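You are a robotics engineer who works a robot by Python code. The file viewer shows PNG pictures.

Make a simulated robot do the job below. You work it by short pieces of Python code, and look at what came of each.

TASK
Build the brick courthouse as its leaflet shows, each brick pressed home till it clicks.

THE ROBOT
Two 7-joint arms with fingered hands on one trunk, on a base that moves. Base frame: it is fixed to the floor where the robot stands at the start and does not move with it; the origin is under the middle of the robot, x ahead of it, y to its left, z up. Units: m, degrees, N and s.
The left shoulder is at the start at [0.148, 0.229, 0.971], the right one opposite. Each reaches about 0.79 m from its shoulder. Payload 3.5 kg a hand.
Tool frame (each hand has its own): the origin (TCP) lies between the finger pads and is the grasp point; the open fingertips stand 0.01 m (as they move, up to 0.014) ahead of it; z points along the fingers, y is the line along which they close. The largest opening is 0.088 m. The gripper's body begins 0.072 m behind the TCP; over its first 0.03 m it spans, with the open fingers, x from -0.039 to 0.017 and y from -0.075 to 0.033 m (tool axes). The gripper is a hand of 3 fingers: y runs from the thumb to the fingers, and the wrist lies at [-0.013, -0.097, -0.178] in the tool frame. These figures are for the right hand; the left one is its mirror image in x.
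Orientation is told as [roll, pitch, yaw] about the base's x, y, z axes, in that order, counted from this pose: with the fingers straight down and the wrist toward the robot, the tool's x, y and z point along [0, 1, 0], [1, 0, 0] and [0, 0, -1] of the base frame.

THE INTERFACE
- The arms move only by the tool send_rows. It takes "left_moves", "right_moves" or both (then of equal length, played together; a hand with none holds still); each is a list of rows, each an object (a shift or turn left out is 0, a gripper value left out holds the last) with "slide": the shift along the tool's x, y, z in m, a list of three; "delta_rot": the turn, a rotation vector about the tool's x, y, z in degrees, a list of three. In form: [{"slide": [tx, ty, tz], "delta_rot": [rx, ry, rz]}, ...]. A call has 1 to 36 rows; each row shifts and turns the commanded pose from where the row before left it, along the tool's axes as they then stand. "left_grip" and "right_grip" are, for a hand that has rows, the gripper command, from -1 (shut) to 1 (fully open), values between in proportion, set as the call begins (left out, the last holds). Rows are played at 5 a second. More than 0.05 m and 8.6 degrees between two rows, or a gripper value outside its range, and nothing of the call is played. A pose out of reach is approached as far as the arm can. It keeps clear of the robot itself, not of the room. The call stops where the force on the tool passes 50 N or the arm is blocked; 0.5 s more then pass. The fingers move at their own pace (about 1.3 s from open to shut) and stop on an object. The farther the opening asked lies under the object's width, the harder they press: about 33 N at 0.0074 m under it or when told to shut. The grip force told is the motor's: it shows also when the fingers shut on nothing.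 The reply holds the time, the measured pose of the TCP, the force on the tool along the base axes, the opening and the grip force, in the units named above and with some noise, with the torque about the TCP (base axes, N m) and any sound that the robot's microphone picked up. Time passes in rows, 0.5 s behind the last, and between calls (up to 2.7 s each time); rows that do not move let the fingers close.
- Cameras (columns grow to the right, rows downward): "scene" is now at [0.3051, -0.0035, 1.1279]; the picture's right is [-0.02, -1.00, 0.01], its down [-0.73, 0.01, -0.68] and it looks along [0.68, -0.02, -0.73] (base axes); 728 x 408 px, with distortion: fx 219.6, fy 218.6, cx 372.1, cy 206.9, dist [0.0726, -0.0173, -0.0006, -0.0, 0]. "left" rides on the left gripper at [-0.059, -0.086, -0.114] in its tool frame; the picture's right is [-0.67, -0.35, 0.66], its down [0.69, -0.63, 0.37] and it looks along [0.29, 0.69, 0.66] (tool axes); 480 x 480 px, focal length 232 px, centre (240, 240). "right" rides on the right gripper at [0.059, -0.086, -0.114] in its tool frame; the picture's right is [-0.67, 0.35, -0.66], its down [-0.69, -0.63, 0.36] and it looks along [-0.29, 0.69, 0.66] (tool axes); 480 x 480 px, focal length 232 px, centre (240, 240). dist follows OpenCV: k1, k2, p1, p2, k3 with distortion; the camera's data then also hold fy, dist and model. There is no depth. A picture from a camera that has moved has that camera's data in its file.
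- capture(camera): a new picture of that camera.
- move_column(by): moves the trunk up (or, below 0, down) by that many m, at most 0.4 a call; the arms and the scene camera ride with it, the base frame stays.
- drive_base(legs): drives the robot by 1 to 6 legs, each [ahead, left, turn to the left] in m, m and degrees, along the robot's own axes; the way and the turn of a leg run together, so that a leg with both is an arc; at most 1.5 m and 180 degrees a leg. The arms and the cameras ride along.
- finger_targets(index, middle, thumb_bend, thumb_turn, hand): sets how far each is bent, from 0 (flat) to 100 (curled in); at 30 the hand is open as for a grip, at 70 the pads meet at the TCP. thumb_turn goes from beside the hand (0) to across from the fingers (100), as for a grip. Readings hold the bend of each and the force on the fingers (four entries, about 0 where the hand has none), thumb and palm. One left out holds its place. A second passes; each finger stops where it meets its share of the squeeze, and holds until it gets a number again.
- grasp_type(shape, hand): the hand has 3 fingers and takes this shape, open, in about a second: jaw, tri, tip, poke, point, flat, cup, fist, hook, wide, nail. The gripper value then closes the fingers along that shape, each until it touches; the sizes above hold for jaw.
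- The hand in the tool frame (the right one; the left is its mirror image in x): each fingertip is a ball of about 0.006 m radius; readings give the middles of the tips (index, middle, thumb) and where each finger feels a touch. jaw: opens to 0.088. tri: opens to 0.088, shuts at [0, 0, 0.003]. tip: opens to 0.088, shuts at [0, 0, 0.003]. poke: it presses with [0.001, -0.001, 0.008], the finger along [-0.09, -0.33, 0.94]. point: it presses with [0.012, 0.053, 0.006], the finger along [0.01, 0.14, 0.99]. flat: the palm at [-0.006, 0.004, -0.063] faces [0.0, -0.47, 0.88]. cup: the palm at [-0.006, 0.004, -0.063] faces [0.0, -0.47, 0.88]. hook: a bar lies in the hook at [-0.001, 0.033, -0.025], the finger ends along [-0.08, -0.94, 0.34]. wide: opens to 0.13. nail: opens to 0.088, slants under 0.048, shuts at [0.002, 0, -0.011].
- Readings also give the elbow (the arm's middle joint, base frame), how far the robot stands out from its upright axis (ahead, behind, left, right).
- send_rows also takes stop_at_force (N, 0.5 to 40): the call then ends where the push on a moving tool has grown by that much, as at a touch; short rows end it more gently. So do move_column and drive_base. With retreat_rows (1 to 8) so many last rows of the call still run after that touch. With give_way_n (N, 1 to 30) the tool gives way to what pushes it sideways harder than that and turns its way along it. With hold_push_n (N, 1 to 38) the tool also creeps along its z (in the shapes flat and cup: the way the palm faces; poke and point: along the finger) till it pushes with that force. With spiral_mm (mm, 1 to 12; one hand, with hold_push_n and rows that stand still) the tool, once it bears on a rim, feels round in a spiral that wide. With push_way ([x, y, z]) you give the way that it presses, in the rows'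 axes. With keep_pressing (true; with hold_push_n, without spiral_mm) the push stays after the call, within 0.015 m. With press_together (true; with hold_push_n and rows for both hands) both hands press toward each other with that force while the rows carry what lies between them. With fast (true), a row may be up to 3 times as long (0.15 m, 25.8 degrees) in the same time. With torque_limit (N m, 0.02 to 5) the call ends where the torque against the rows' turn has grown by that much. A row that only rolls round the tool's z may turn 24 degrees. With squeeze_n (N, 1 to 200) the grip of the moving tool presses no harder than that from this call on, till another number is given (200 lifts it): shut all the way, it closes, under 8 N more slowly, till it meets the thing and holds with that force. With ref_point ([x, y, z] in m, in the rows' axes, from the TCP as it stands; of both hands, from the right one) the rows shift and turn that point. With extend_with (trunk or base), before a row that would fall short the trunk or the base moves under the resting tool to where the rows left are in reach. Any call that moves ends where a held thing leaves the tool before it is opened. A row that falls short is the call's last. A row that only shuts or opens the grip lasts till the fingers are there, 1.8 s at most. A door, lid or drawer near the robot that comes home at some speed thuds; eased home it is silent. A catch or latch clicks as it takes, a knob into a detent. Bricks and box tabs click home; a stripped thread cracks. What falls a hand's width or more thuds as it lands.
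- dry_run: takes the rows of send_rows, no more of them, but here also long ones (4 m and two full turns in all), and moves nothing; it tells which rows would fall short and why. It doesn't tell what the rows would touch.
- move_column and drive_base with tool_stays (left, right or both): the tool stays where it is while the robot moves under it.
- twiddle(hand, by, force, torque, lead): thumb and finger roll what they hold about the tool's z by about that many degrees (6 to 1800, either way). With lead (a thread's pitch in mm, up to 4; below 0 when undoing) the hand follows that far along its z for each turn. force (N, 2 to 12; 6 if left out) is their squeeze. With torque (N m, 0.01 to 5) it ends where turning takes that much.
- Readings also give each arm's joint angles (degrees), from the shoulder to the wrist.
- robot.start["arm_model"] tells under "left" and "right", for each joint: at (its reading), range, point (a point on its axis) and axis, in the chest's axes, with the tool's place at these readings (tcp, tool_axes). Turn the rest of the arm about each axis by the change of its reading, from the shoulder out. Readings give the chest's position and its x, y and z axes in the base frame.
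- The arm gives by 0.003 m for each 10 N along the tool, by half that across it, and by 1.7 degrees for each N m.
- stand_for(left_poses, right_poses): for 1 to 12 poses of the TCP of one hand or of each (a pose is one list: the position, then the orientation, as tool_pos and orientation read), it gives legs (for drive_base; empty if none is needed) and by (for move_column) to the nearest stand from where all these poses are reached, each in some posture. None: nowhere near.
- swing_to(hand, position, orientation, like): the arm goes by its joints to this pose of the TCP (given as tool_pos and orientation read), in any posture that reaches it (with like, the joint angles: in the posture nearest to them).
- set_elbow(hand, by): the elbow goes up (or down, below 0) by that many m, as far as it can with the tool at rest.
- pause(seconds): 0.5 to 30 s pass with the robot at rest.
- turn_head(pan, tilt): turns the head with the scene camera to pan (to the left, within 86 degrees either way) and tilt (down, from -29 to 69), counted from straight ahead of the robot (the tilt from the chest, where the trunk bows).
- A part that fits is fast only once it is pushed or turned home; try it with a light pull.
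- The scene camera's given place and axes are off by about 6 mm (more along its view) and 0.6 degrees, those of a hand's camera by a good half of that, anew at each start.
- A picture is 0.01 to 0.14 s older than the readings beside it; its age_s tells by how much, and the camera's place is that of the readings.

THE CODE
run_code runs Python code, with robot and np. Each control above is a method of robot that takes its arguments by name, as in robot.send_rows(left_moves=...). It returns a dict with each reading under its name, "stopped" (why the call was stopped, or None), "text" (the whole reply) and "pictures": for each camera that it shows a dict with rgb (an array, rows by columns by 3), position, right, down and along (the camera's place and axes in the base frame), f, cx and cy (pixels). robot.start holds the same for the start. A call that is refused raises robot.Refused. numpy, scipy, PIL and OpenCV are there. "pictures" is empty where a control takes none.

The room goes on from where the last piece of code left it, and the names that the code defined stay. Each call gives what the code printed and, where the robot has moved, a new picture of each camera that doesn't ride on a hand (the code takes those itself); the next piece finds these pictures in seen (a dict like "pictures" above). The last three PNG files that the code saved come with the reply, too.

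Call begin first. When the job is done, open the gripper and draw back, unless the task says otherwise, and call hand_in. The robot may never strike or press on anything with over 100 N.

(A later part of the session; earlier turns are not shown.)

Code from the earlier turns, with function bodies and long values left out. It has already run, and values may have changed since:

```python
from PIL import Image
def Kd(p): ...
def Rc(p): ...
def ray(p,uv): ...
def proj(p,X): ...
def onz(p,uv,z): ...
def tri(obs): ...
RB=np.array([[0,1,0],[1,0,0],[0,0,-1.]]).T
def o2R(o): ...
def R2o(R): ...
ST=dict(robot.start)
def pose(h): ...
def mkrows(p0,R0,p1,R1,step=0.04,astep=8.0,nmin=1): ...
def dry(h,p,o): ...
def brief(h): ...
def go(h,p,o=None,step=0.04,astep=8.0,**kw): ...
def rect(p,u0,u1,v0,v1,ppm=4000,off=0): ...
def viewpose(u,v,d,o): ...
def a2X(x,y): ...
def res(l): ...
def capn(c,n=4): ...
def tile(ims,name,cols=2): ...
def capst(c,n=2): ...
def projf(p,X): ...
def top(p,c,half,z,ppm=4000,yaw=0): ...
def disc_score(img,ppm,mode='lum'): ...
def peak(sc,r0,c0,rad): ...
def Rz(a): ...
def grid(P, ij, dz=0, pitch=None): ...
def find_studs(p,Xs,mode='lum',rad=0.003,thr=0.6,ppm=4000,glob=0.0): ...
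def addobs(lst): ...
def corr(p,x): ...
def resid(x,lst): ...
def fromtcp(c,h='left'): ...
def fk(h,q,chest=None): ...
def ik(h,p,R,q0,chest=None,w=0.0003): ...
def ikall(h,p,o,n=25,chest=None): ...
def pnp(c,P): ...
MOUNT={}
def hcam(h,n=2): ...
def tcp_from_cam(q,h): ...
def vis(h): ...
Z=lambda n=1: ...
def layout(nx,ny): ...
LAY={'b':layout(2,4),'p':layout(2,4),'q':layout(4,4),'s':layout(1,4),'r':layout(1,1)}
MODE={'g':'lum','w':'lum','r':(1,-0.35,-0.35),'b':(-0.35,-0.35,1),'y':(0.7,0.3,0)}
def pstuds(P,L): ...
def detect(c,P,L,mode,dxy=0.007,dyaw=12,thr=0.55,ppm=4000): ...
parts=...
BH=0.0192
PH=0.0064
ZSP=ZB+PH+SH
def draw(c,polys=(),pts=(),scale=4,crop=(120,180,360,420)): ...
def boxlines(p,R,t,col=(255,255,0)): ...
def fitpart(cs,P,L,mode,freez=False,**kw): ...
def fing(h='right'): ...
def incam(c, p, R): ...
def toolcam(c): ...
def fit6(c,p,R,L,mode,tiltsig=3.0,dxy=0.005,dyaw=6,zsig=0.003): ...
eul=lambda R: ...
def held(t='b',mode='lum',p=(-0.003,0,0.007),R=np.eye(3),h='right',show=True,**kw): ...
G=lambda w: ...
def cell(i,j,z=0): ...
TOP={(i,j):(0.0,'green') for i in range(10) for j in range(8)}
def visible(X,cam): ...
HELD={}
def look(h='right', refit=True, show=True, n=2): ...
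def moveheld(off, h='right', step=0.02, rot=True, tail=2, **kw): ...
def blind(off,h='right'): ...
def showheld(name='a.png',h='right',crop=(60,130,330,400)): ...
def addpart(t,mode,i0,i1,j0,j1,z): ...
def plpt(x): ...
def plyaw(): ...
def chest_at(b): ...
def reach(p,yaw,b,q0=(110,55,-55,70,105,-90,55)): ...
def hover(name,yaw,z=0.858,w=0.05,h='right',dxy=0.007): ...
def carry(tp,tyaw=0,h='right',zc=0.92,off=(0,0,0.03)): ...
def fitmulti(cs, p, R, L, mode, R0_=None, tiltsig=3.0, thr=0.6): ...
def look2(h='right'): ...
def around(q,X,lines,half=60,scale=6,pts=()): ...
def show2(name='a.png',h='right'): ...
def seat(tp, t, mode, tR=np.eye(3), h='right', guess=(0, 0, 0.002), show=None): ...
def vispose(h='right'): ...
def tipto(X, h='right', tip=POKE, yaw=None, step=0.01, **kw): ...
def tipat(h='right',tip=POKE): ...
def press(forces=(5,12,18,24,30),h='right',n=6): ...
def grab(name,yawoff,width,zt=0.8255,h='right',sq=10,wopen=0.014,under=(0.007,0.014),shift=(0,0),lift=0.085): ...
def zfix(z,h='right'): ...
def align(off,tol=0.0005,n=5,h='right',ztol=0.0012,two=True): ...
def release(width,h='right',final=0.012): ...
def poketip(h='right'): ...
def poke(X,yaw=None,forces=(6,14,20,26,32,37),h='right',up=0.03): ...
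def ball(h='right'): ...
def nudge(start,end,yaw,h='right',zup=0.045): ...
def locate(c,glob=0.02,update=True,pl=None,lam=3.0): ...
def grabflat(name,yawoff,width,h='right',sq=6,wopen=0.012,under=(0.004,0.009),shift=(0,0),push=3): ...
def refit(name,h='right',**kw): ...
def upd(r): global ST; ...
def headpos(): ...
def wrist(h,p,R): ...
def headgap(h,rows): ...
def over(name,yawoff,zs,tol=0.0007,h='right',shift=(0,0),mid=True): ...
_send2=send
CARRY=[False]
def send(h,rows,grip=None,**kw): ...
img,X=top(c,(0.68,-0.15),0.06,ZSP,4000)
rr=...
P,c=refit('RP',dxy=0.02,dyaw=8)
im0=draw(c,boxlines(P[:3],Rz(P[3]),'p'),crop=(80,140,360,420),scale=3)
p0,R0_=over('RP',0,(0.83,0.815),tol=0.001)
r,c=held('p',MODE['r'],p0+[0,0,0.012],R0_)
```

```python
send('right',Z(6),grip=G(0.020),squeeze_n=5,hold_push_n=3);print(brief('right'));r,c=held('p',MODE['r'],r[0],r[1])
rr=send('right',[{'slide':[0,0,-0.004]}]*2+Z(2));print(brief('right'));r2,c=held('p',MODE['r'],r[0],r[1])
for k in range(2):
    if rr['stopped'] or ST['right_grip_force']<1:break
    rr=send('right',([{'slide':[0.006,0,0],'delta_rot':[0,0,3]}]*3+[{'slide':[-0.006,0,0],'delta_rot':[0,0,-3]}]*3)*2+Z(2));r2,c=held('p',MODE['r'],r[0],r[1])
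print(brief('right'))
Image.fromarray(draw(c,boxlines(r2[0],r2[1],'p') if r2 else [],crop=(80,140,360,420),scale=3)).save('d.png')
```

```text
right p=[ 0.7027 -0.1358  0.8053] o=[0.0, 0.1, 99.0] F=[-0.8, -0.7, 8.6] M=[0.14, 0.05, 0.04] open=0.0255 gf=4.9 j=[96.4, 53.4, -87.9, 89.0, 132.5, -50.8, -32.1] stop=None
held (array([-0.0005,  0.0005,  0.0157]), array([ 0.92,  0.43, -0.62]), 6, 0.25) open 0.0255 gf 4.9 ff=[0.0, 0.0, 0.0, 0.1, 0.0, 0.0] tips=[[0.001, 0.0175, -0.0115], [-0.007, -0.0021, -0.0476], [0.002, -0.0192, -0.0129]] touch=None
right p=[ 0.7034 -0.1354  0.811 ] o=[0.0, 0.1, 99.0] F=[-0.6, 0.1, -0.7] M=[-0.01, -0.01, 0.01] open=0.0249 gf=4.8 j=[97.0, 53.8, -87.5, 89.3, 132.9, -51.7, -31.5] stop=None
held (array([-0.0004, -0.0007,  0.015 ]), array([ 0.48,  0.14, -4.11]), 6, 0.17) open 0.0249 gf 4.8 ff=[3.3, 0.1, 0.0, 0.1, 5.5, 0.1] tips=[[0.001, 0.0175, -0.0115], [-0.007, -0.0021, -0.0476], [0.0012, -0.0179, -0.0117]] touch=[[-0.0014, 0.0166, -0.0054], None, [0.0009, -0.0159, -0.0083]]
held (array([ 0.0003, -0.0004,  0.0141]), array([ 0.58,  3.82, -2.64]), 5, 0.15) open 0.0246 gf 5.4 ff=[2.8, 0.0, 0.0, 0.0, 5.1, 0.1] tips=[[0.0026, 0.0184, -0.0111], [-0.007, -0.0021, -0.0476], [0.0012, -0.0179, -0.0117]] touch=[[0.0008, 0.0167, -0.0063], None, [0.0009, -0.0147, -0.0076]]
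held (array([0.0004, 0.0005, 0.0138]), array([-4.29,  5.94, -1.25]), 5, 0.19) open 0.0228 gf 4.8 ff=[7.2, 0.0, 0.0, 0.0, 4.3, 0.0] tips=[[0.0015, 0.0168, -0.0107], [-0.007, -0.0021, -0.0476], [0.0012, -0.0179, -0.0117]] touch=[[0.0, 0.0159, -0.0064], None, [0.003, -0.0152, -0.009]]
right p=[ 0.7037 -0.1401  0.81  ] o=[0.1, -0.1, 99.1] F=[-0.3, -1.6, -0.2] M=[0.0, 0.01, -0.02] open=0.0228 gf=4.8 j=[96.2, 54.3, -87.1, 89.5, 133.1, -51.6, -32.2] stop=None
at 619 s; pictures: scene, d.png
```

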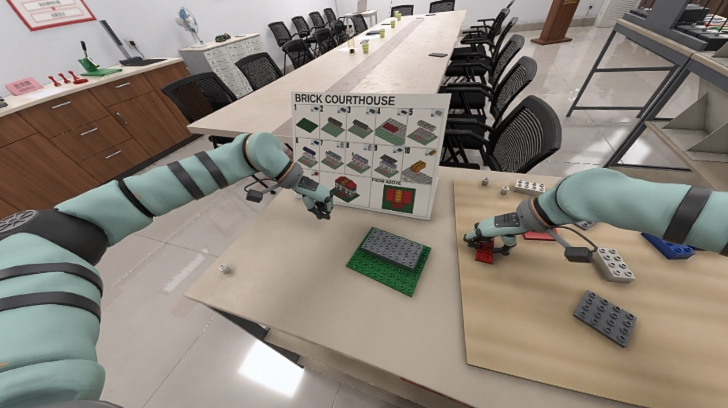

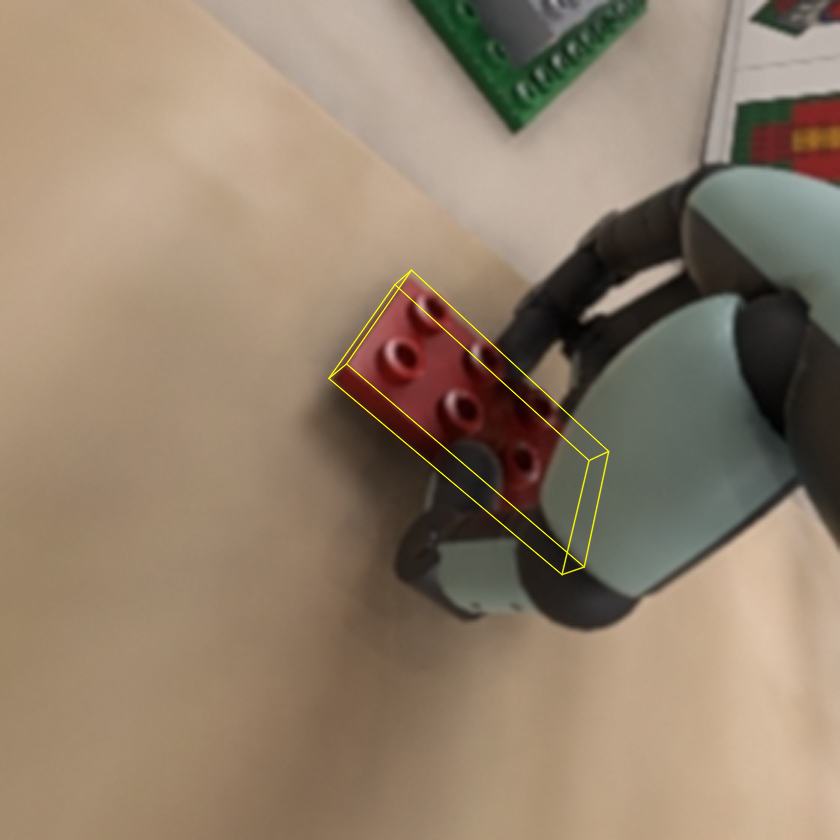

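```python
HELD['right']=dict(t='p',mode=MODE['r'],p=r2[0],R=r2[1],name='RP',tp=cell(6.5,4.5,BH+PH),tR=Rz(90));H=HELD['right']
CARRY[0]=True
p1,R1=blind([0,0,0.012]);p,R=pose('right');print(p1,R2o(R1))
send('right',mkrows(p,R,[p[0]-0.01,p[1]+0.01,p1[2]],R1,0.008)+mkrows(np.array([p[0]-0.01,p[1]+0.01,p1[2]]),R1,p1,R1,0.016)+Z(1))
print(brief('right'),fing());e,a=look();showheld('b.png');
```

```text
[0.6116 0.0094 0.8343] [ 4.181 -6.015 92.823]
   >> stopped in row 16 (right hand): the held thing left the tool; the commanded pose is now the measured one
Traceback (most recent call last):
  File "code89", line 5, in <module>
    send('right',mkrows(p,R,[p[0]-0.01,p[1]+0.01,p1[2]],R1,0.008)+mkrows(np.array([p[0]-0.01,p[1]+0.01,p1[2]]),R1,p1,R1,0.016)+Z(1))
    ~~~~^^^^^^^^^^^^^^^^^^^^^^^^^^^^^^^^^^^^^^^^^^^^^^^^^^^^^^^^^^^^^^^^^^^^^^^^^^^^^^^^^^^^^^^^^^^^^^^^^^^^^^^^^^^^^^^^^^^^^^^^^^^^
  File "code85", line 6, in send
    if CARRY[0] and r['stopped'] and 'left the tool' in r['stopped']: CARRY[0]=False;raise RuntimeError('part lost: '+brief(h))
                                                                                     ^^^^^^^^^^^^^^^^^^^^^^^^^^^^^^^^^^^^^^^^^^
RuntimeError: part lost: right p=[ 0.6188 -0.0025  0.8329] o=[4.1, -6.1, 92.9] F=[-0.4, 0.4, 0.2] M=[-0.01, 0.01, -0.01] open=0.0206 gf=0.0 j=[109.3, 39.5, -95.0, 94.7, 119.6, -32.4, -4.9] stop=stopped in row 16 (right hand): the held thing left the tool; the commanded pose is now the measured one
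at 622 s; pictures: scene
```

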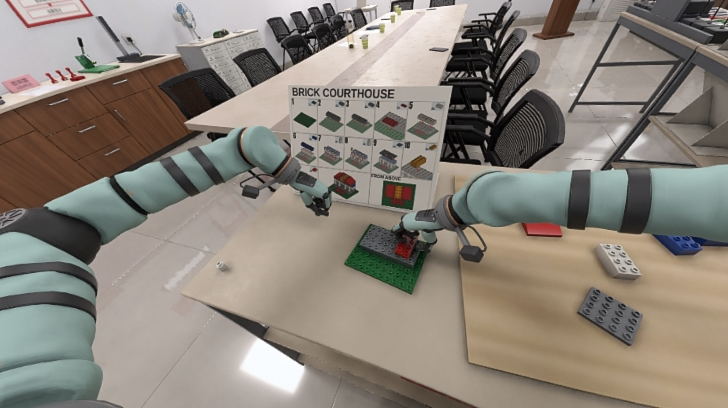

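```python
c0=hcam('right');send('right',[{'slide':[0,0,-0.004]}]*3+[{'slide':[0,0,-0.012]}]*2);send('right',Z(3),grip=G(0.05))
p,_=pose('right');go('right',[0.63,-0.03,0.875],[0,0,92]);send('right',Z(2))
c=hcam('right');cl=hcam('left');tile([around(c0,plpt(H['tp']),[],80,4),around(c,plpt(H['tp']),[],80,4),around(cl,plpt(H['tp']),[],54,6)],'b.png',3)
```

```text
at 626 s; pictures: scene, b.png
```

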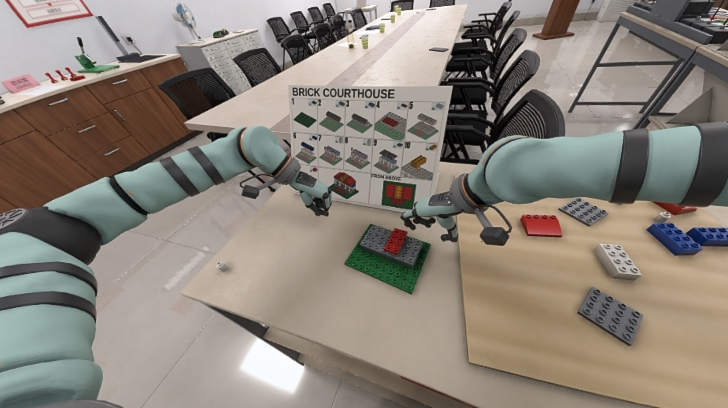

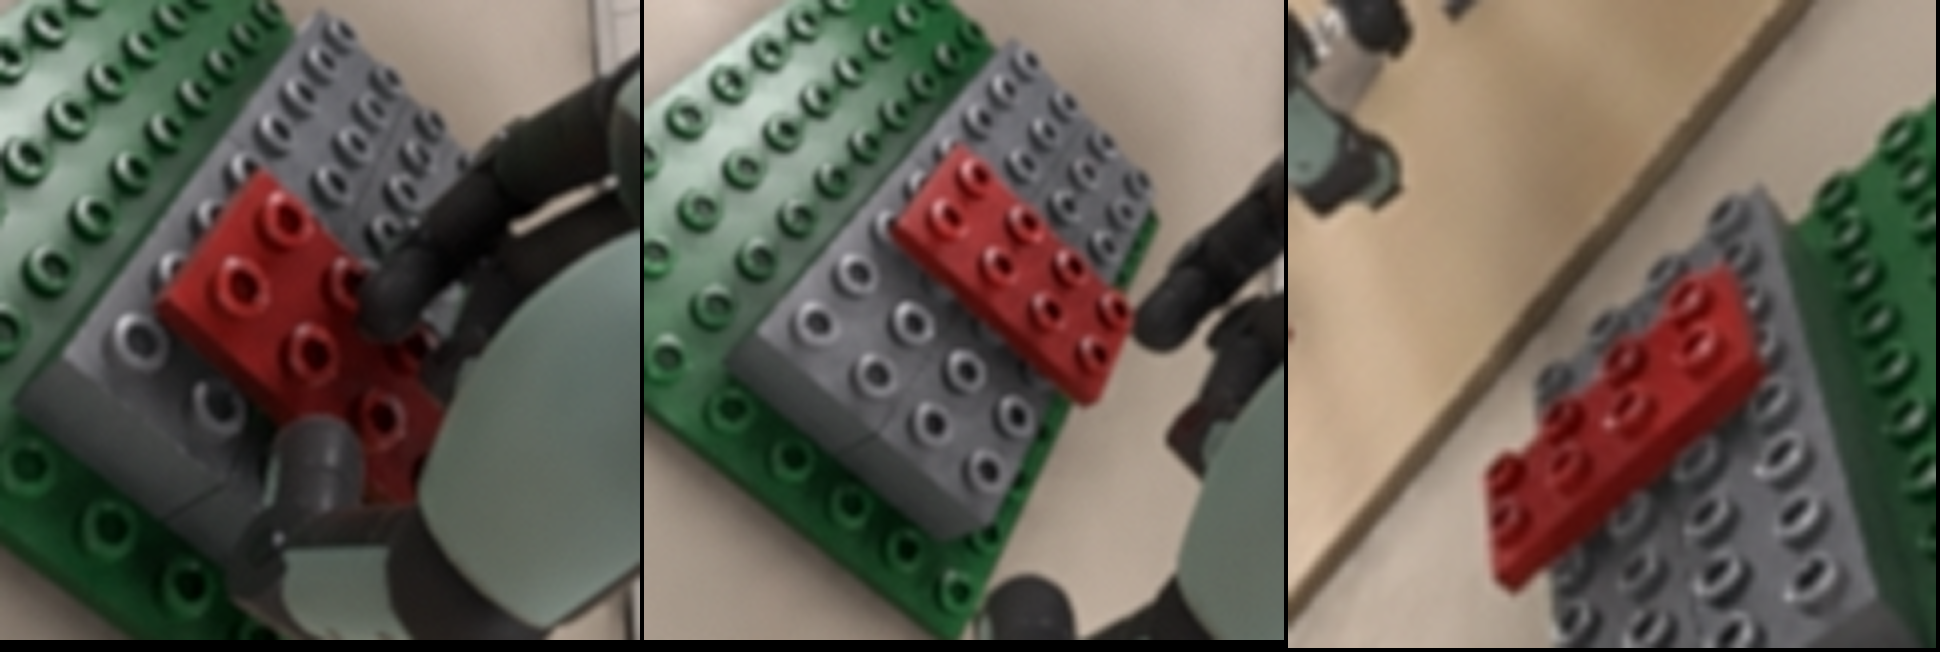

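```python
def findon(c,guess,t,mode,dxy=0.02,dyaw=12,freez=False):
    pl=locate(c);q=incam(c,pl[0],pl[1]);r=fitpart([q],guess,LAY[t],mode,freez,dxy=dxy,dyaw=dyaw);print('on plate',r);return r[0],pl,q
Pp,pl,q=findon(c,[*cell(5.5,5.2,BH+PH+0.004),90],'p',MODE['r'])
r6=fit6(q,Pp[:3],Rz(Pp[3]),LAY['p'],MODE['r']);print(r6[0],eul(r6[1]))
upd(robot.grasp_type(shape='jaw',hand='right'))
go('right',plpt(Pp[:3]+[0,0,0.035]),[0,0,plyaw()+Pp[3]-90]);send('right',Z(2));print(brief('right'),fing())
c=hcam('right');Pp,pl,q=findon(c,Pp,'p',MODE['r'],dxy=0.005,dyaw=4)
Image.fromarray(around(q,Pp[:3],boxlines(Pp[:3],Rz(Pp[3]),'p'),100,5)).save('d.png')
```

```text
on plate (array([ 0.022 , -0.0105,  0.0296, 91.5314]), [8], 0.13764076822881194)
[ 0.0216 -0.0115  0.0306] [-0.28  0.82 91.39]
right p=[0.6155 0.0335 0.8734] o=[0.1, 0.1, 5.1] F=[-0.6, 0.0, 1.0] M=[0.01, -0.02, -0.02] open=0.0834 gf=0.0 j=[132.5, 16.3, -102.4, 90.2, 103.8, -85.4, 137.8] stop=None ff=[0.0, 0.0, 0.0, 0.0, 0.0, 0.0] tips=[[0.005, 0.0494, 0.002], [-0.0087, 0.0498, 0.0044], [0.0006, -0.0504, 0.0011]] touch=None
on plate (array([ 0.0224, -0.011 ,  0.0296, 91.5608]), [8], 0.18352098331570255)
at 631 s; pictures: scene, d.png
```

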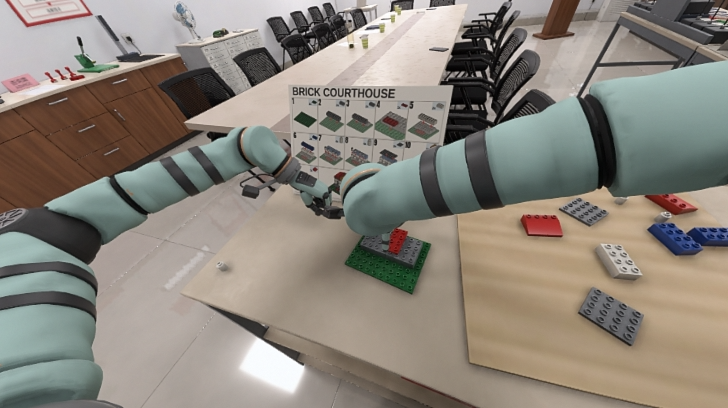

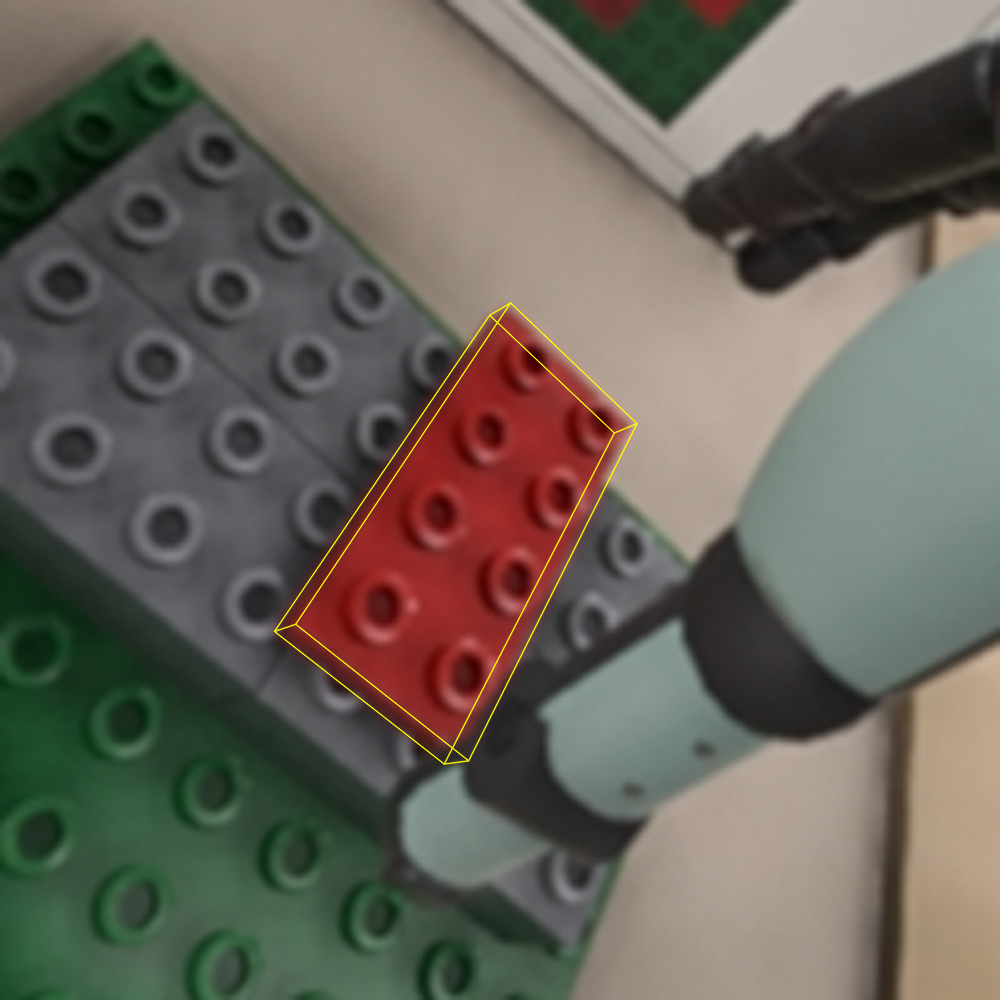

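```python
Z0=np.zeros(3)
X=np.array([0.0155,Pp[1]+0.003,0.0258])
tipto(X+[0,0,0.018],tip=Z0,yaw=Pp[3]-90,step=0.006);tipto(X+[0,0,0.005],tip=Z0,step=0.004);tipto(X,tip=Z0,step=0.002);d=tipat(tip=Z0)-X;print(d*1000,brief('right'))
if np.abs(d).max()>0.0008: tipto(X,tip=Z0,step=0.002);print((tipat(tip=Z0)-X)*1000)
g0=(np.array([0,-0.003,0.004]),Rz(90))
for w in(0.078,0.072,0.067,0.063,0.059):
    send('right',Z(2),grip=G(w),squeeze_n=200)
    if w<0.068: print(w,brief('right'));r,c=held('p',MODE['r'],*g0)
Image.fromarray(draw(c,boxlines(r[0],r[1],'p') if r else [],crop=(80,140,360,420),scale=3)).save('d.png')
```

```text
[-0.4542 -0.5576  0.6211] right p=[0.6102 0.0337 0.8364] o=[-0.1, 0.1, 4.6] F=[0.0, -0.1, 0.1] M=[0.0, 0.01, 0.03] open=0.0834 gf=0.1 j=[129.6, 13.3, -104.7, 90.0, 100.1, -84.0, 141.5] stop=None
0.067 right p=[0.6102 0.0338 0.8365] o=[-0.1, 0.1, 4.6] F=[-0.3, 0.6, 0.1] M=[-0.01, -0.03, 0.01] open=0.0671 gf=0.0 j=[129.6, 13.3, -104.7, 90.0, 100.1, -84.0, 141.5] stop=None
held (array([ 0.0039, -0.0055, -0.0004]), array([-1.71,  0.35, 93.18]), 6, 0.09) open 0.0671 gf 0.0 ff=[0.0, 0.0, 0.0, 0.1, 0.1, 0.1] tips=[[0.0046, 0.0395, 0.0027], [-0.0096, 0.04, 0.0032], [0.0002, -0.0412, 0.0021]] touch=None
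0.063 right p=[0.6102 0.0338 0.8365] o=[-0.1, 0.1, 4.6] F=[0.2, -0.2, 0.1] M=[-0.03, 0.02, -0.03] open=0.0629 gf=0.0 j=[129.6, 13.3, -104.7, 90.0, 100.1, -84.0, 141.5] stop=None
held (array([ 0.0016, -0.0047,  0.002 ]), array([-0.15, -0.69, 93.02]), 7, 0.18) open 0.0629 gf 0.0 ff=[0.1, 0.0, 0.0, 0.1, 0.1, 0.1] tips=[[0.0054, 0.0382, 0.0033], [-0.0091, 0.0386, 0.0031], [-0.0005, -0.0396, 0.0025]] touch=None
0.059 right p=[0.6102 0.0338 0.8365] o=[-0.1, 0.1, 4.6] F=[0.3, 0.0, 0.3] M=[0.0, -0.01, -0.01] open=0.06 gf=4.4 j=[129.6, 13.3, -104.7, 90.0, 100.1, -84.0, 141.5] stop=None
held (array([ 0.0023, -0.0047,  0.0011]), array([-0.76,  0.55, 92.16]), 6, 0.17) open 0.06 gf 4.4 ff=[5.0, 2.8, 0.0, 0.0, 7.8, 0.0] tips=[[0.0049, 0.0344, 0.0028], [-0.0091, 0.0359, 0.0028], [-0.0002, -0.0356, 0.0028]] touch=[[0.0046, 0.0315, 0.0022], [-0.0086, 0.0324, 0.0027], [-0.0004, -0.0321, 0.0033]]
at 640 s; pictures: scene, d.png
```

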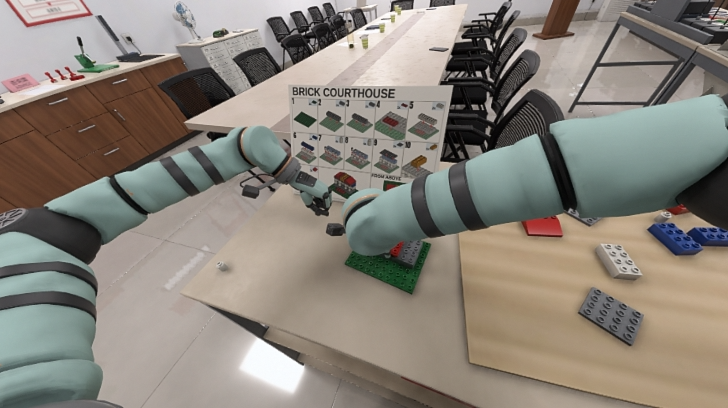

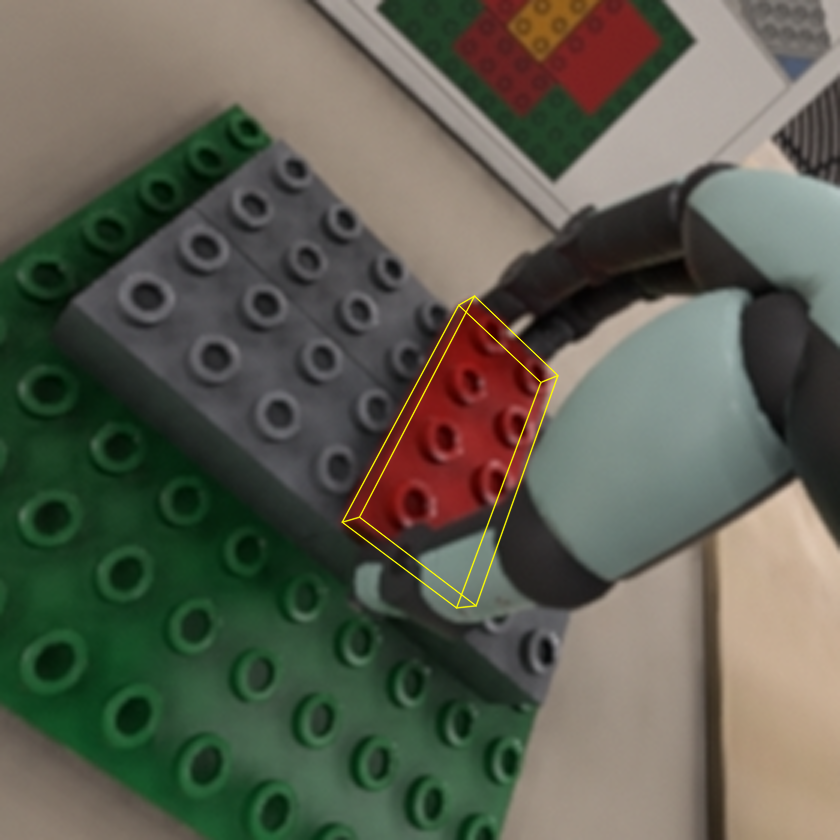

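```python
def centre(h='right'):
    # slide the in-hand estimate along the camera ray till the part lies midway between the tips
    H=HELD[h];t=np.array(ST[h+'_fingertips']);f=t[0] if ST[h+'_shape']!='jaw' else (t[0]+t[1])/2
    mid=(f[1]+t[2,1])/2;cam=RB.T@MOUNT[h][0];d=H['p']-cam;H['p']=H['p']+d*((mid-H['p'][0])/d[0]);return H['p']
def relook(h='right',show=True):
    H=HELD[h];c=H['c'];pl=H['pl'];U=c['R']@RB.T;H['pb']=c['tp']+U@H['p'];H['Rb']=U@H['R'];H['pp']=pl[1].T@(H['pb']-pl[0]);H['Rp']=pl[1].T@H['Rb']
    e=H['pp']-H['tp'];a=eul(H['Rp']@H['tR'].T)
    if show:print('  centred: err mm',(e*1000).round(1),a,'hand',(H['p']*1000).round(1))
    return e,a
def lookc(h='right'):
    look(h,show=True);centre(h);return relook(h)
HELD['right']=dict(t='p',mode=MODE['r'],p=r[0],R=r[1],name='RP',tp=cell(4.5,1.5,PH),tR=Rz(180));H=HELD['right'];print(centre())
CARRY[0]=True
send('right',[{'slide':[0,0,-0.003]}]*4+Z(1));lookc()
p1,R1=blind([-0.005,0,0.035]);print(p1,R2o(R1));go('right',p1,R1,step=0.01,astep=7);send('right',Z(1));lookc();print(fing())
moveheld([-0.003,0,0.015],step=0.004);lookc();look2();show2('b.png')
```

```text
[-0.0002 -0.0029  0.0043]
err mm [ 48.5 -13.2  33.3] deg [  1.07   3.06 -85.63] | hand [ 1.7 -5.1  1.5] [-0.98 -3.01 92.92] n=7 e=0.17 | plate [0.5935 0.0415 0.8104] [-0.16  0.18  3.05] n=52 e=0.26
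  centred: err mm [ 46.8 -12.1  35.4] [  1.07   3.06 -85.63] hand [-0.  -3.9  3.6]
[0.5528 0.0395 0.848 ] [-3.0528  0.8237 90.1351]
err mm [-5.5  1.2 34.2] deg [-0.47 -3.   -1.08] | hand [ 1.4 -3.8  2.2] [ 0.18  0.16 91.92] n=7 e=0.24 | plate [0.5941 0.0421 0.8092] [-0.3  -0.04  3.12] n=33 e=0.18
  centred: err mm [-6.4  0.1 35.5] [-0.47 -3.   -1.08] hand [ 0.4 -3.   3.6]
ff=[8.9, 4.6, 0.0, 0.0, 13.5, 0.0] tips=[[0.0043, 0.0351, 0.003], [-0.009, 0.0359, 0.0027], [0.0004, -0.0348, 0.0032]] touch=[[0.0055, 0.0317, 0.0025], [-0.0096, 0.0321, 0.0023], [0.0004, -0.0315, 0.0026]]
err mm [-0.5  0.5 11.5] deg [ 1.26 -0.19  0.11] | hand [ 1.7 -5.   0.5] [-1.13  0.29 92.08] n=6 e=0.11 | plate [0.5947 0.042  0.8103] [-0.32  0.01  3.06] n=34 e=0.22
  centred: err mm [-1.7 -1.  13.5] [ 1.26 -0.19  0.11] hand [ 0.1 -3.9  2.4]
err mm [-0.5  0.6 11.5] deg [ 1.25 -0.24  0.1 ] | hand [ 1.7 -5.   0.4] [-1.12  0.35 92.06] n=6 e=0.10 | plate [0.5947 0.042  0.8103] [-0.32 -0.01  3.06] n=34 e=0.22
  two views: err mm [-0.5  0.6 11.5] deg [ 1.25 -0.24  0.1 ] n=[6, 0] e=0.10 (left plate n=44 e=0.21)
at 647 s; pictures: scene, b.png
```

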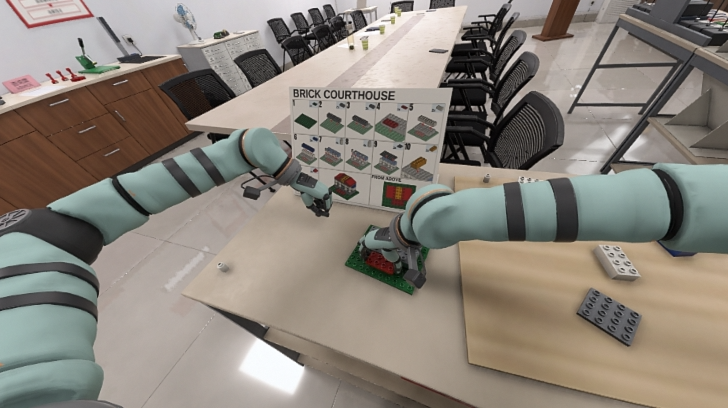

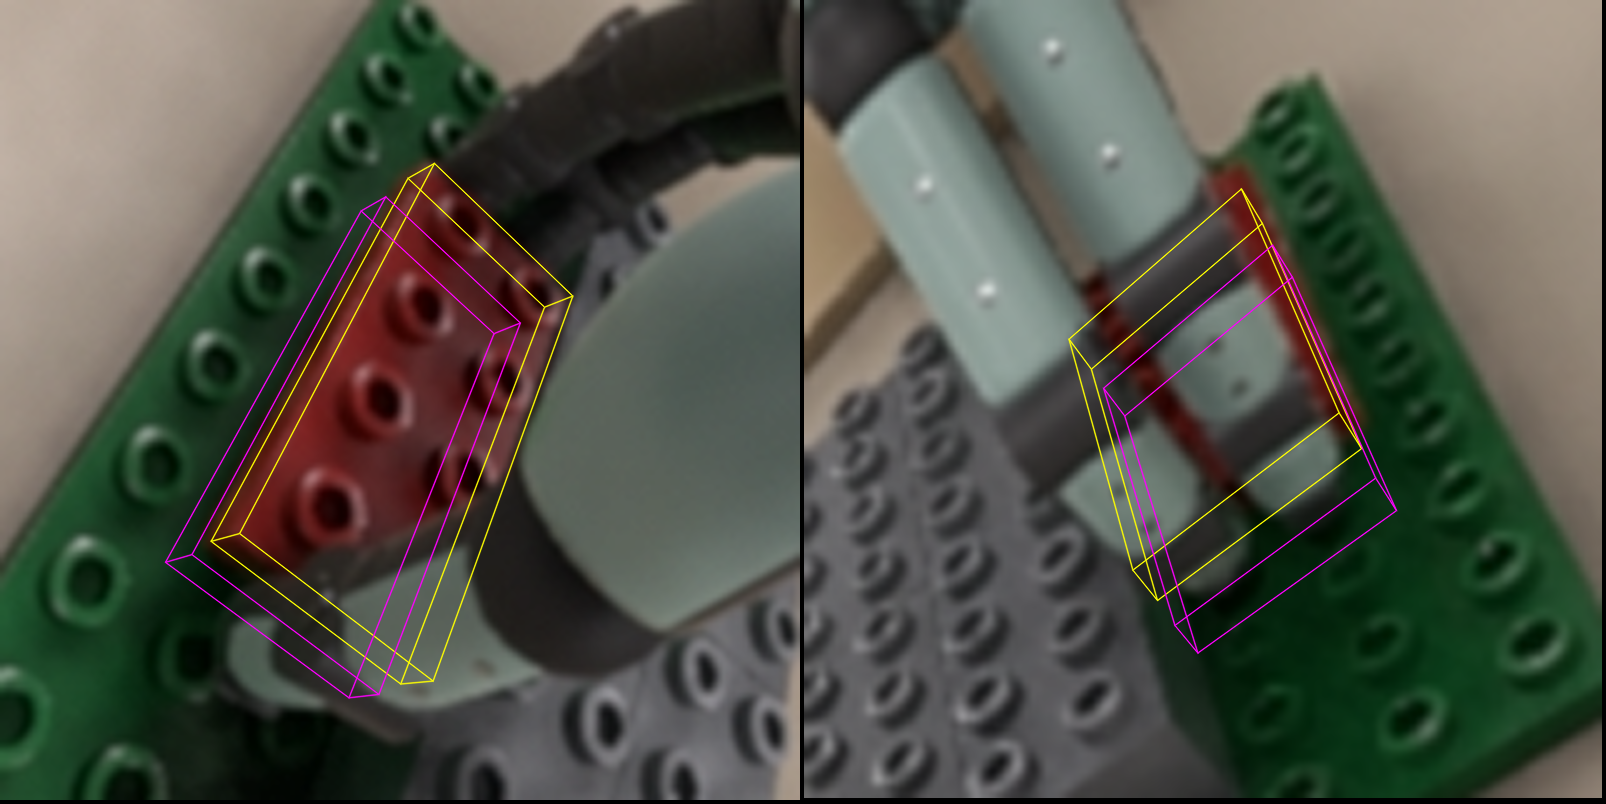

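```python
lookc();moveheld([-0.0006,0.0003,0.0095],step=0.002);e,a=lookc()
if np.abs(e[:2]-[-0.0006,0.0003]).max()>0.0007: moveheld([-0.0006,0.0003,0.009],step=0.002,rot=False);lookc()
r=send('right',[{'slide':[0,0,0.0005]}]*12,stop_at_force=1.8);print(brief('right'),fing());lookc()
send('right',[{'slide':[0,0,-0.0012]}]+Z(2));lookc()
CARRY[0]=False;tp=H['tp']
send('right',Z(2),grip=G(0.0635));send('right',Z(2),grip=G(0.067))
send('right',[{'slide':[0,0,-0.005]}]*3+[{'slide':[0,0,-0.012]}]*2+Z(1),grip=None)
e,a,qs=seat(tp,'p',MODE['r'],guess=(0,0,0.004),show='c.png')
```

```text
err mm [-0.5  0.6 11.5] deg [ 1.26 -0.21  0.09] | hand [ 1.7 -5.   0.4] [-1.13  0.32 92.05] n=6 e=0.11 | plate [0.5947 0.042  0.8103] [-0.33 -0.    3.06] n=34 e=0.23
  centred: err mm [-1.7 -1.  13.5] [ 1.26 -0.21  0.09] hand [ 0.1 -3.9  2.4]
err mm [0.6 1.2 9.6] deg [-0.56  1.85 -0.25] | hand [ 1.4 -4.9  1.4] [-0.6  -1.6  91.83] n=7 e=0.22 | plate [0.5938 0.0428 0.8102] [-0.33 -0.    3.14] n=32 e=0.15
  centred: err mm [-0.7 -0.4 11.8] [-0.56  1.85 -0.25] hand [-0.3 -3.6  3.6]
err mm [-0.   2.2  6.7] deg [-0.53  1.33 -0.25] | hand [ 1.  -4.7  1.9] [-0.6  -1.17 91.84] n=7 e=0.14 | plate [0.5941 0.042  0.8105] [-0.06  0.08  3.16] n=32 e=0.18
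  centred: err mm [-1.6  0.2  9.4] [-0.53  1.33 -0.25] hand [-1.  -3.2  4.5]
   >> stopped in row 3 (right hand): the force on the tool changed by as much as was asked; the commanded pose now lies on the row's line, as far along as the tool got
right p=[0.5584 0.0415 0.8216] o=[0.2, 1.2, 91.1] F=[-0.3, -0.1, 2.4] M=[0.04, -0.01, 0.01] open=0.0589 gf=1.2 j=[111.4, 28.0, -92.8, 96.4, 96.3, -42.3, 28.9] stop=stopped in row 3 (right hand): the force on the tool changed by as much as was asked; the commanded pose now lies on the row's line, as far along as the tool got ff=[0.9, 3.0, 0.0, 0.0, 1.5, 0.1] tips=[[0.005, 0.0358, 0.0028], [-0.0094, 0.0372, 0.0037], [0.0007, -0.0381, 0.0014]] touch=[[0.0051, 0.0306, 0.0034], [-0.0093, 0.0356, 0.0077], [-0.0007, -0.0323, 0.0015]]
err mm [0.4 1.9 6.8] deg [-0.53  0.99  0.  ] | hand [ 1.  -4.6  2. ] [-0.47 -0.82 91.97] n=7 e=0.20 | plate [0.5946 0.0424 0.8104] [-0.2   0.06  3.05] n=32 e=0.18
  centred: err mm [-0.9  0.2  9.1] [-0.53  0.99  0.  ] hand [-0.8 -3.3  4.2]
err mm [1.2 2.1 7.2] deg [-0.63  2.01 -0.11] | hand [ 1.2 -4.9  1.6] [-0.56 -1.76 91.95] n=7 e=0.16 | plate [0.594  0.0412 0.8102] [-0.4   0.    3.02] n=34 e=0.17
  centred: err mm [-0.3  0.2  9.8] [-0.63  2.01 -0.11] hand [-0.8 -3.4  4.2]
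  seat: err mm [-0.2 -0.1  3.6] deg [ 0.29 -0.91  0.27] n=[7, 3] e=0.26 plate [0.5942 0.0421 0.8097] 3.01
at 655 s; pictures: scene, c.png
```

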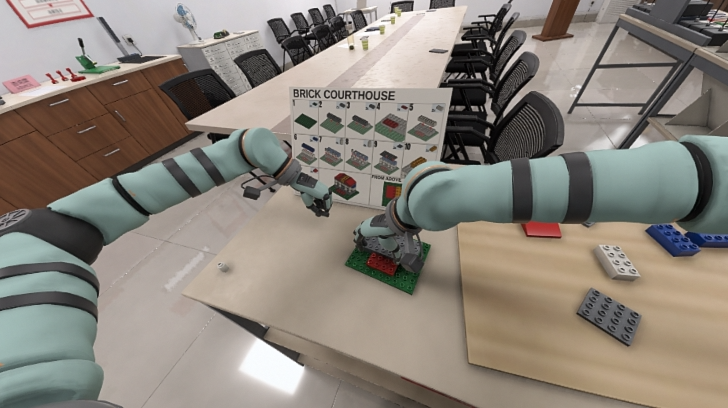

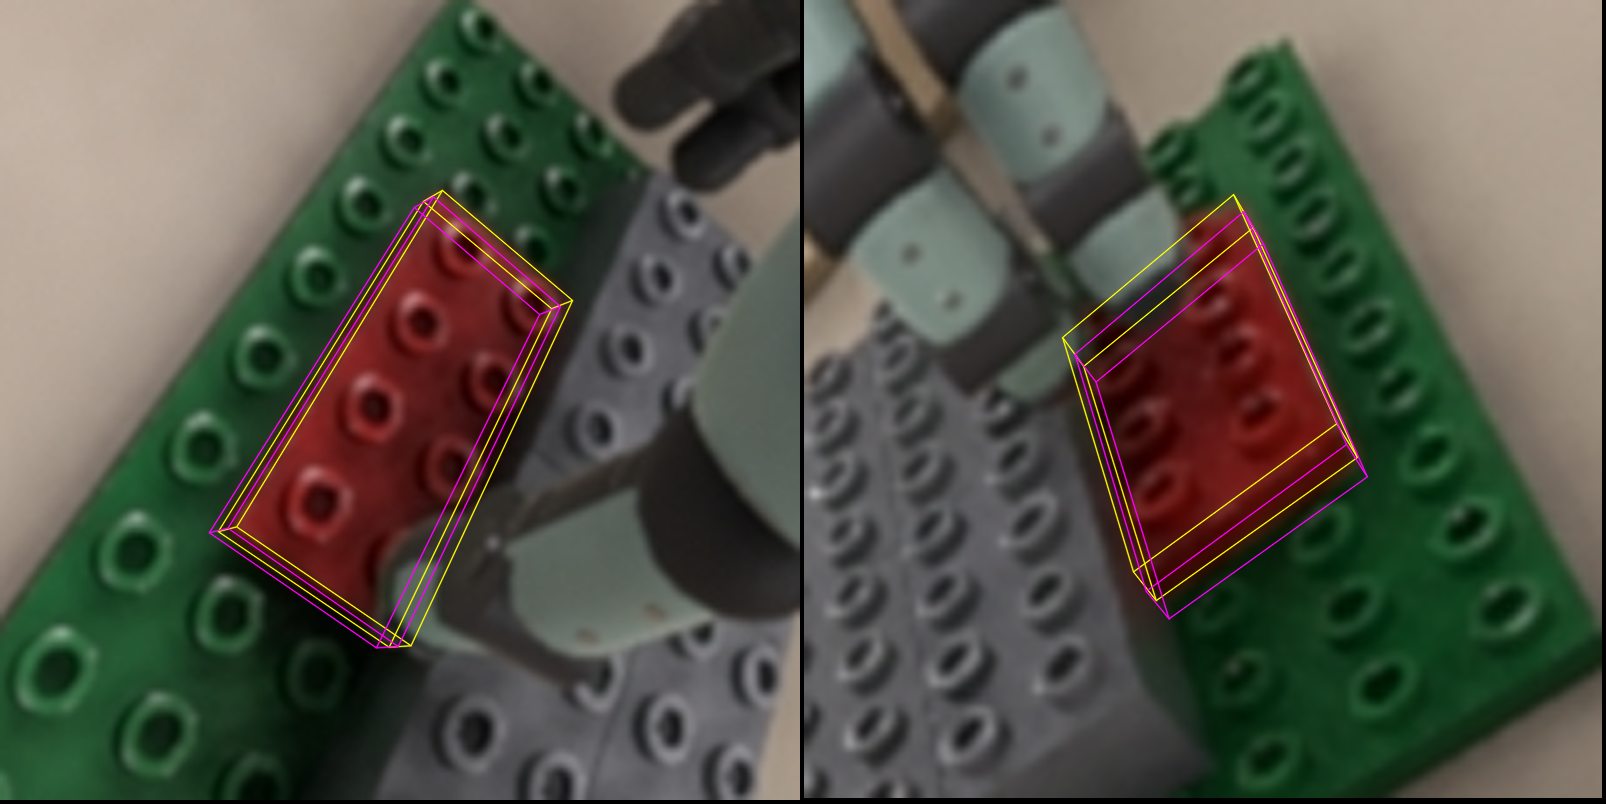

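```python
send('right',[{'slide':[0,0,-0.008]}]*2)
ok=poke(tp+[0,0,0.003],yaw=90);e,a,qs=seat(tp,'p',MODE['r'],guess=(0,0,0.0005),show='c.png')
```

```text
over [ 0.  -0.7  3.8]
6 [0.5638, 0.0358, 0.8252] [-0.4, 1.2, 5.9] [6.6, 0.0, 0.1, 0.0, 0.0, 0.1] [[0.0025, -0.0003, 0.0074], None, None]
14 [0.5635, 0.0359, 0.8248] [2.3, 0.3, 14.4] [15.4, 0.1, 0.0, 0.0, 0.1, 0.1] [[0.0037, 0.0016, 0.0083], None, None]
20 [0.5629, 0.0371, 0.823] [1.4, 1.2, 21.6] [21.6, 0.0, 0.0, 0.0, 0.0, 0.0] [[0.0041, 0.0012, 0.0083], None, None]
26 [0.5632, 0.0365, 0.8222] [2.9, 1.2, 25.7] [25.9, 0.0, 0.1, 0.0, 0.0, 0.0] [[0.0042, 0.0006, 0.0077], None, None]
   >> heard: click
32 [0.5649, 0.0361, 0.8206] [3.0, 0.1, 33.8] [34.8, 0.0, 0.1, 0.0, 0.0, 0.0] [[0.0038, 0.0003, 0.007], None, None]
click [-0.9 -5.9 -7.2]
  seat: err mm [-0.1 -0.2  0.1] deg [-0.62 -0.2  -0.43] n=[6, 4] e=0.27 plate [0.5937 0.0459 0.8101] 1.94
at 670 s; pictures: scene, c.png
```

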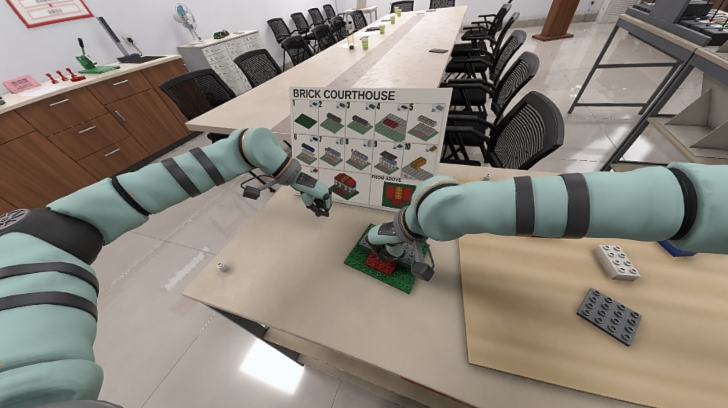

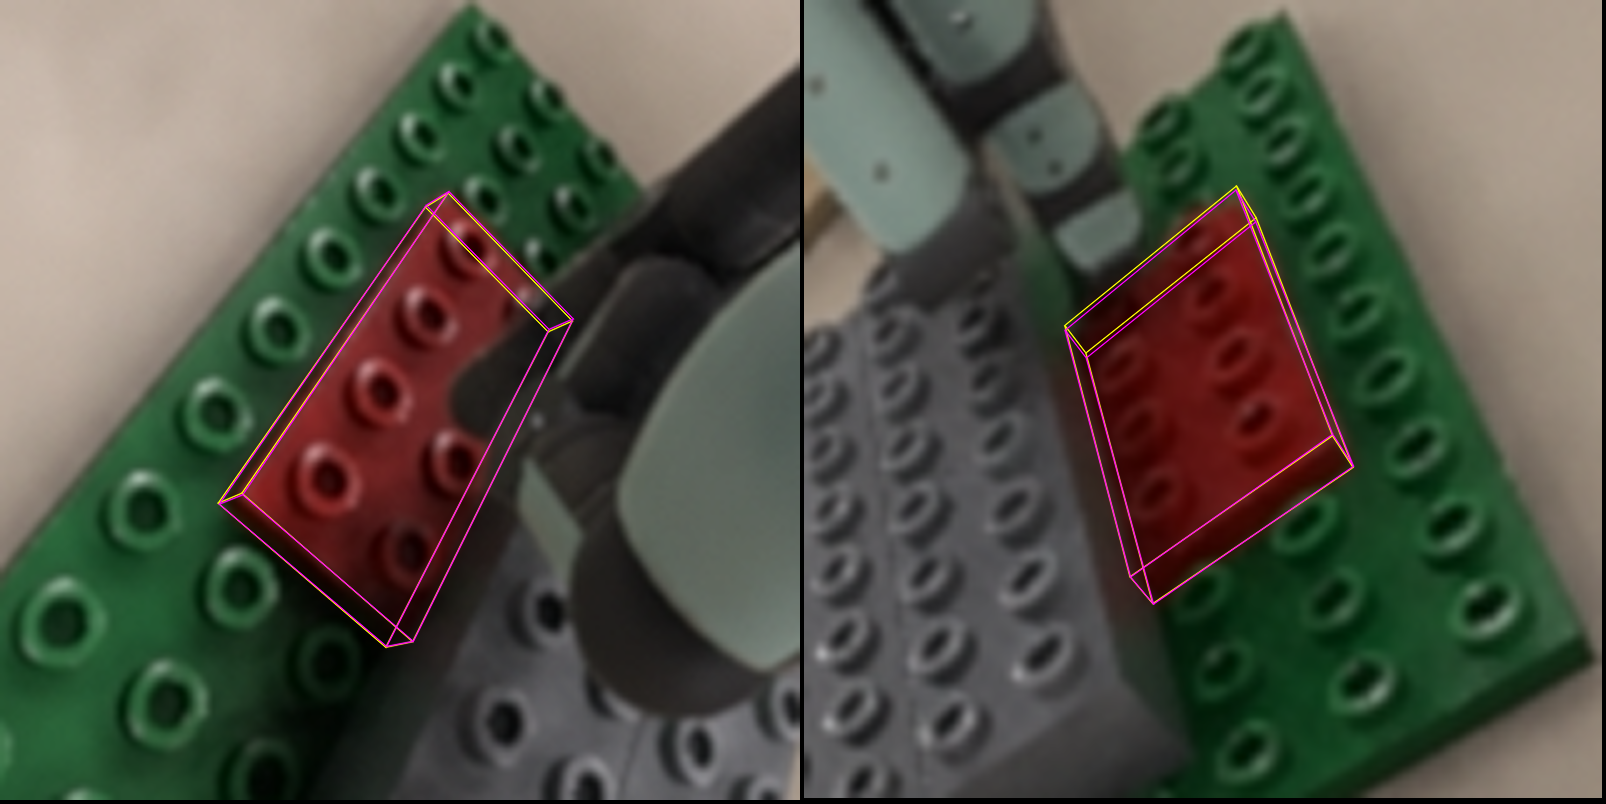

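```python
addpart('p',MODE['r'],3,6,1,2,PH)
for i in range(3,7):
    for j in(1,2):TOP[i,j]=None
send('right',[{'slide':[0,0,-0.02]}]*3)
upd(robot.grasp_type(shape='jaw',hand='right'))
c=hover('W2',21.3,w=0.078)
c=grab('W2',90,0.0638,shift=(-0.0015,0),sq=20,under=(0.005,),lift=0);H=HELD['right']
if ST['right_grip_force']>3:
    CARRY[0]=True;send('right',[{'slide':[0,0,-0.017]}]*5)
    if carry(cell(6.5,5.5,2*BH),0,zc=0.91,off=(0,0,0.025)):
        look2();centre();relook();show2('b.png')
```

```text
W2 (array([  0.7725,  -0.3443,   0.8305, -68.7815]), [7], 0.08289511489464775) right p=[ 0.77   -0.3427  0.858 ] o=[-0.1, 0.1, 21.5] F=[-0.4, -0.1, 0.2] M=[0.03, 0.0, 0.02] open=0.0787 gf=0.1 j=[105.5, 86.7, -97.8, 113.0, 81.3, -51.5, 67.6] stop=None
fit (array([  0.7727,  -0.3448,   0.8305, -68.539 ]), [7], 0.11749145322468904) [ 0.7723 -0.3436  0.8434]
fit (array([  0.7735,  -0.3447,   0.8305, -68.7013]), [7], 0.10838009740590197) [ 0.7726 -0.3429  0.8268]
before closing [ 1.4521 -1.6786  3.5063] [ -0.1  -0.3 -89.9]
right p=[ 0.7715 -0.3436  0.827 ] o=[0.3, -0.1, 21.2] F=[0.4, 0.0, 0.3] M=[0.01, -0.02, -0.01] open=0.0589 gf=6.2 j=[100.9, 84.7, -97.9, 111.9, 74.6, -48.1, 70.8] stop=None
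held (array([ 0.0004, -0.001 ,  0.0054]), array([ -0.41,  -0.49, -89.64]), 7, 0.11) open 0.06 gf 15.6 ff=[11.4, 5.6, 0.0, 0.0, 17.1, 0.0] tips=[[0.0053, 0.0348, 0.0041], [-0.0088, 0.0358, 0.0026], [-0.0002, -0.0353, 0.0033]] touch=[[0.0047, 0.032, 0.0038], [-0.0093, 0.0328, 0.0028], [-0.0001, -0.0309, 0.0031]]
right p=[0.6264 0.0152 0.8682] o=[0.2, -0.3, 91.5] F=[-0.4, -0.6, 0.0] M=[0.0, -0.04, 0.03] open=0.0584 gf=0.6 j=[106.7, 35.5, -82.1, 90.8, 110.9, -52.4, 11.3] stop=None
err mm [-1.5 -1.1 26. ] deg [-0.54  1.83 -0.22] | hand [-0.2 -1.7  6.1] [ -0.84   1.95 -89.72] n=7 e=0.09 | plate [0.5961 0.047  0.81  ] [-0.    0.31  2.02] n=45 e=0.17
  two views: err mm [-1.5 -1.1 26.1] deg [-0.54  1.85 -0.23] n=[7, 0] e=0.09 (left plate n=52 e=0.26)
  centred: err mm [-1.7 -1.4 26.4] [-0.54  1.83 -0.22] hand [-0.5 -1.5  6.5]
at 692 s; pictures: scene, b.png
```

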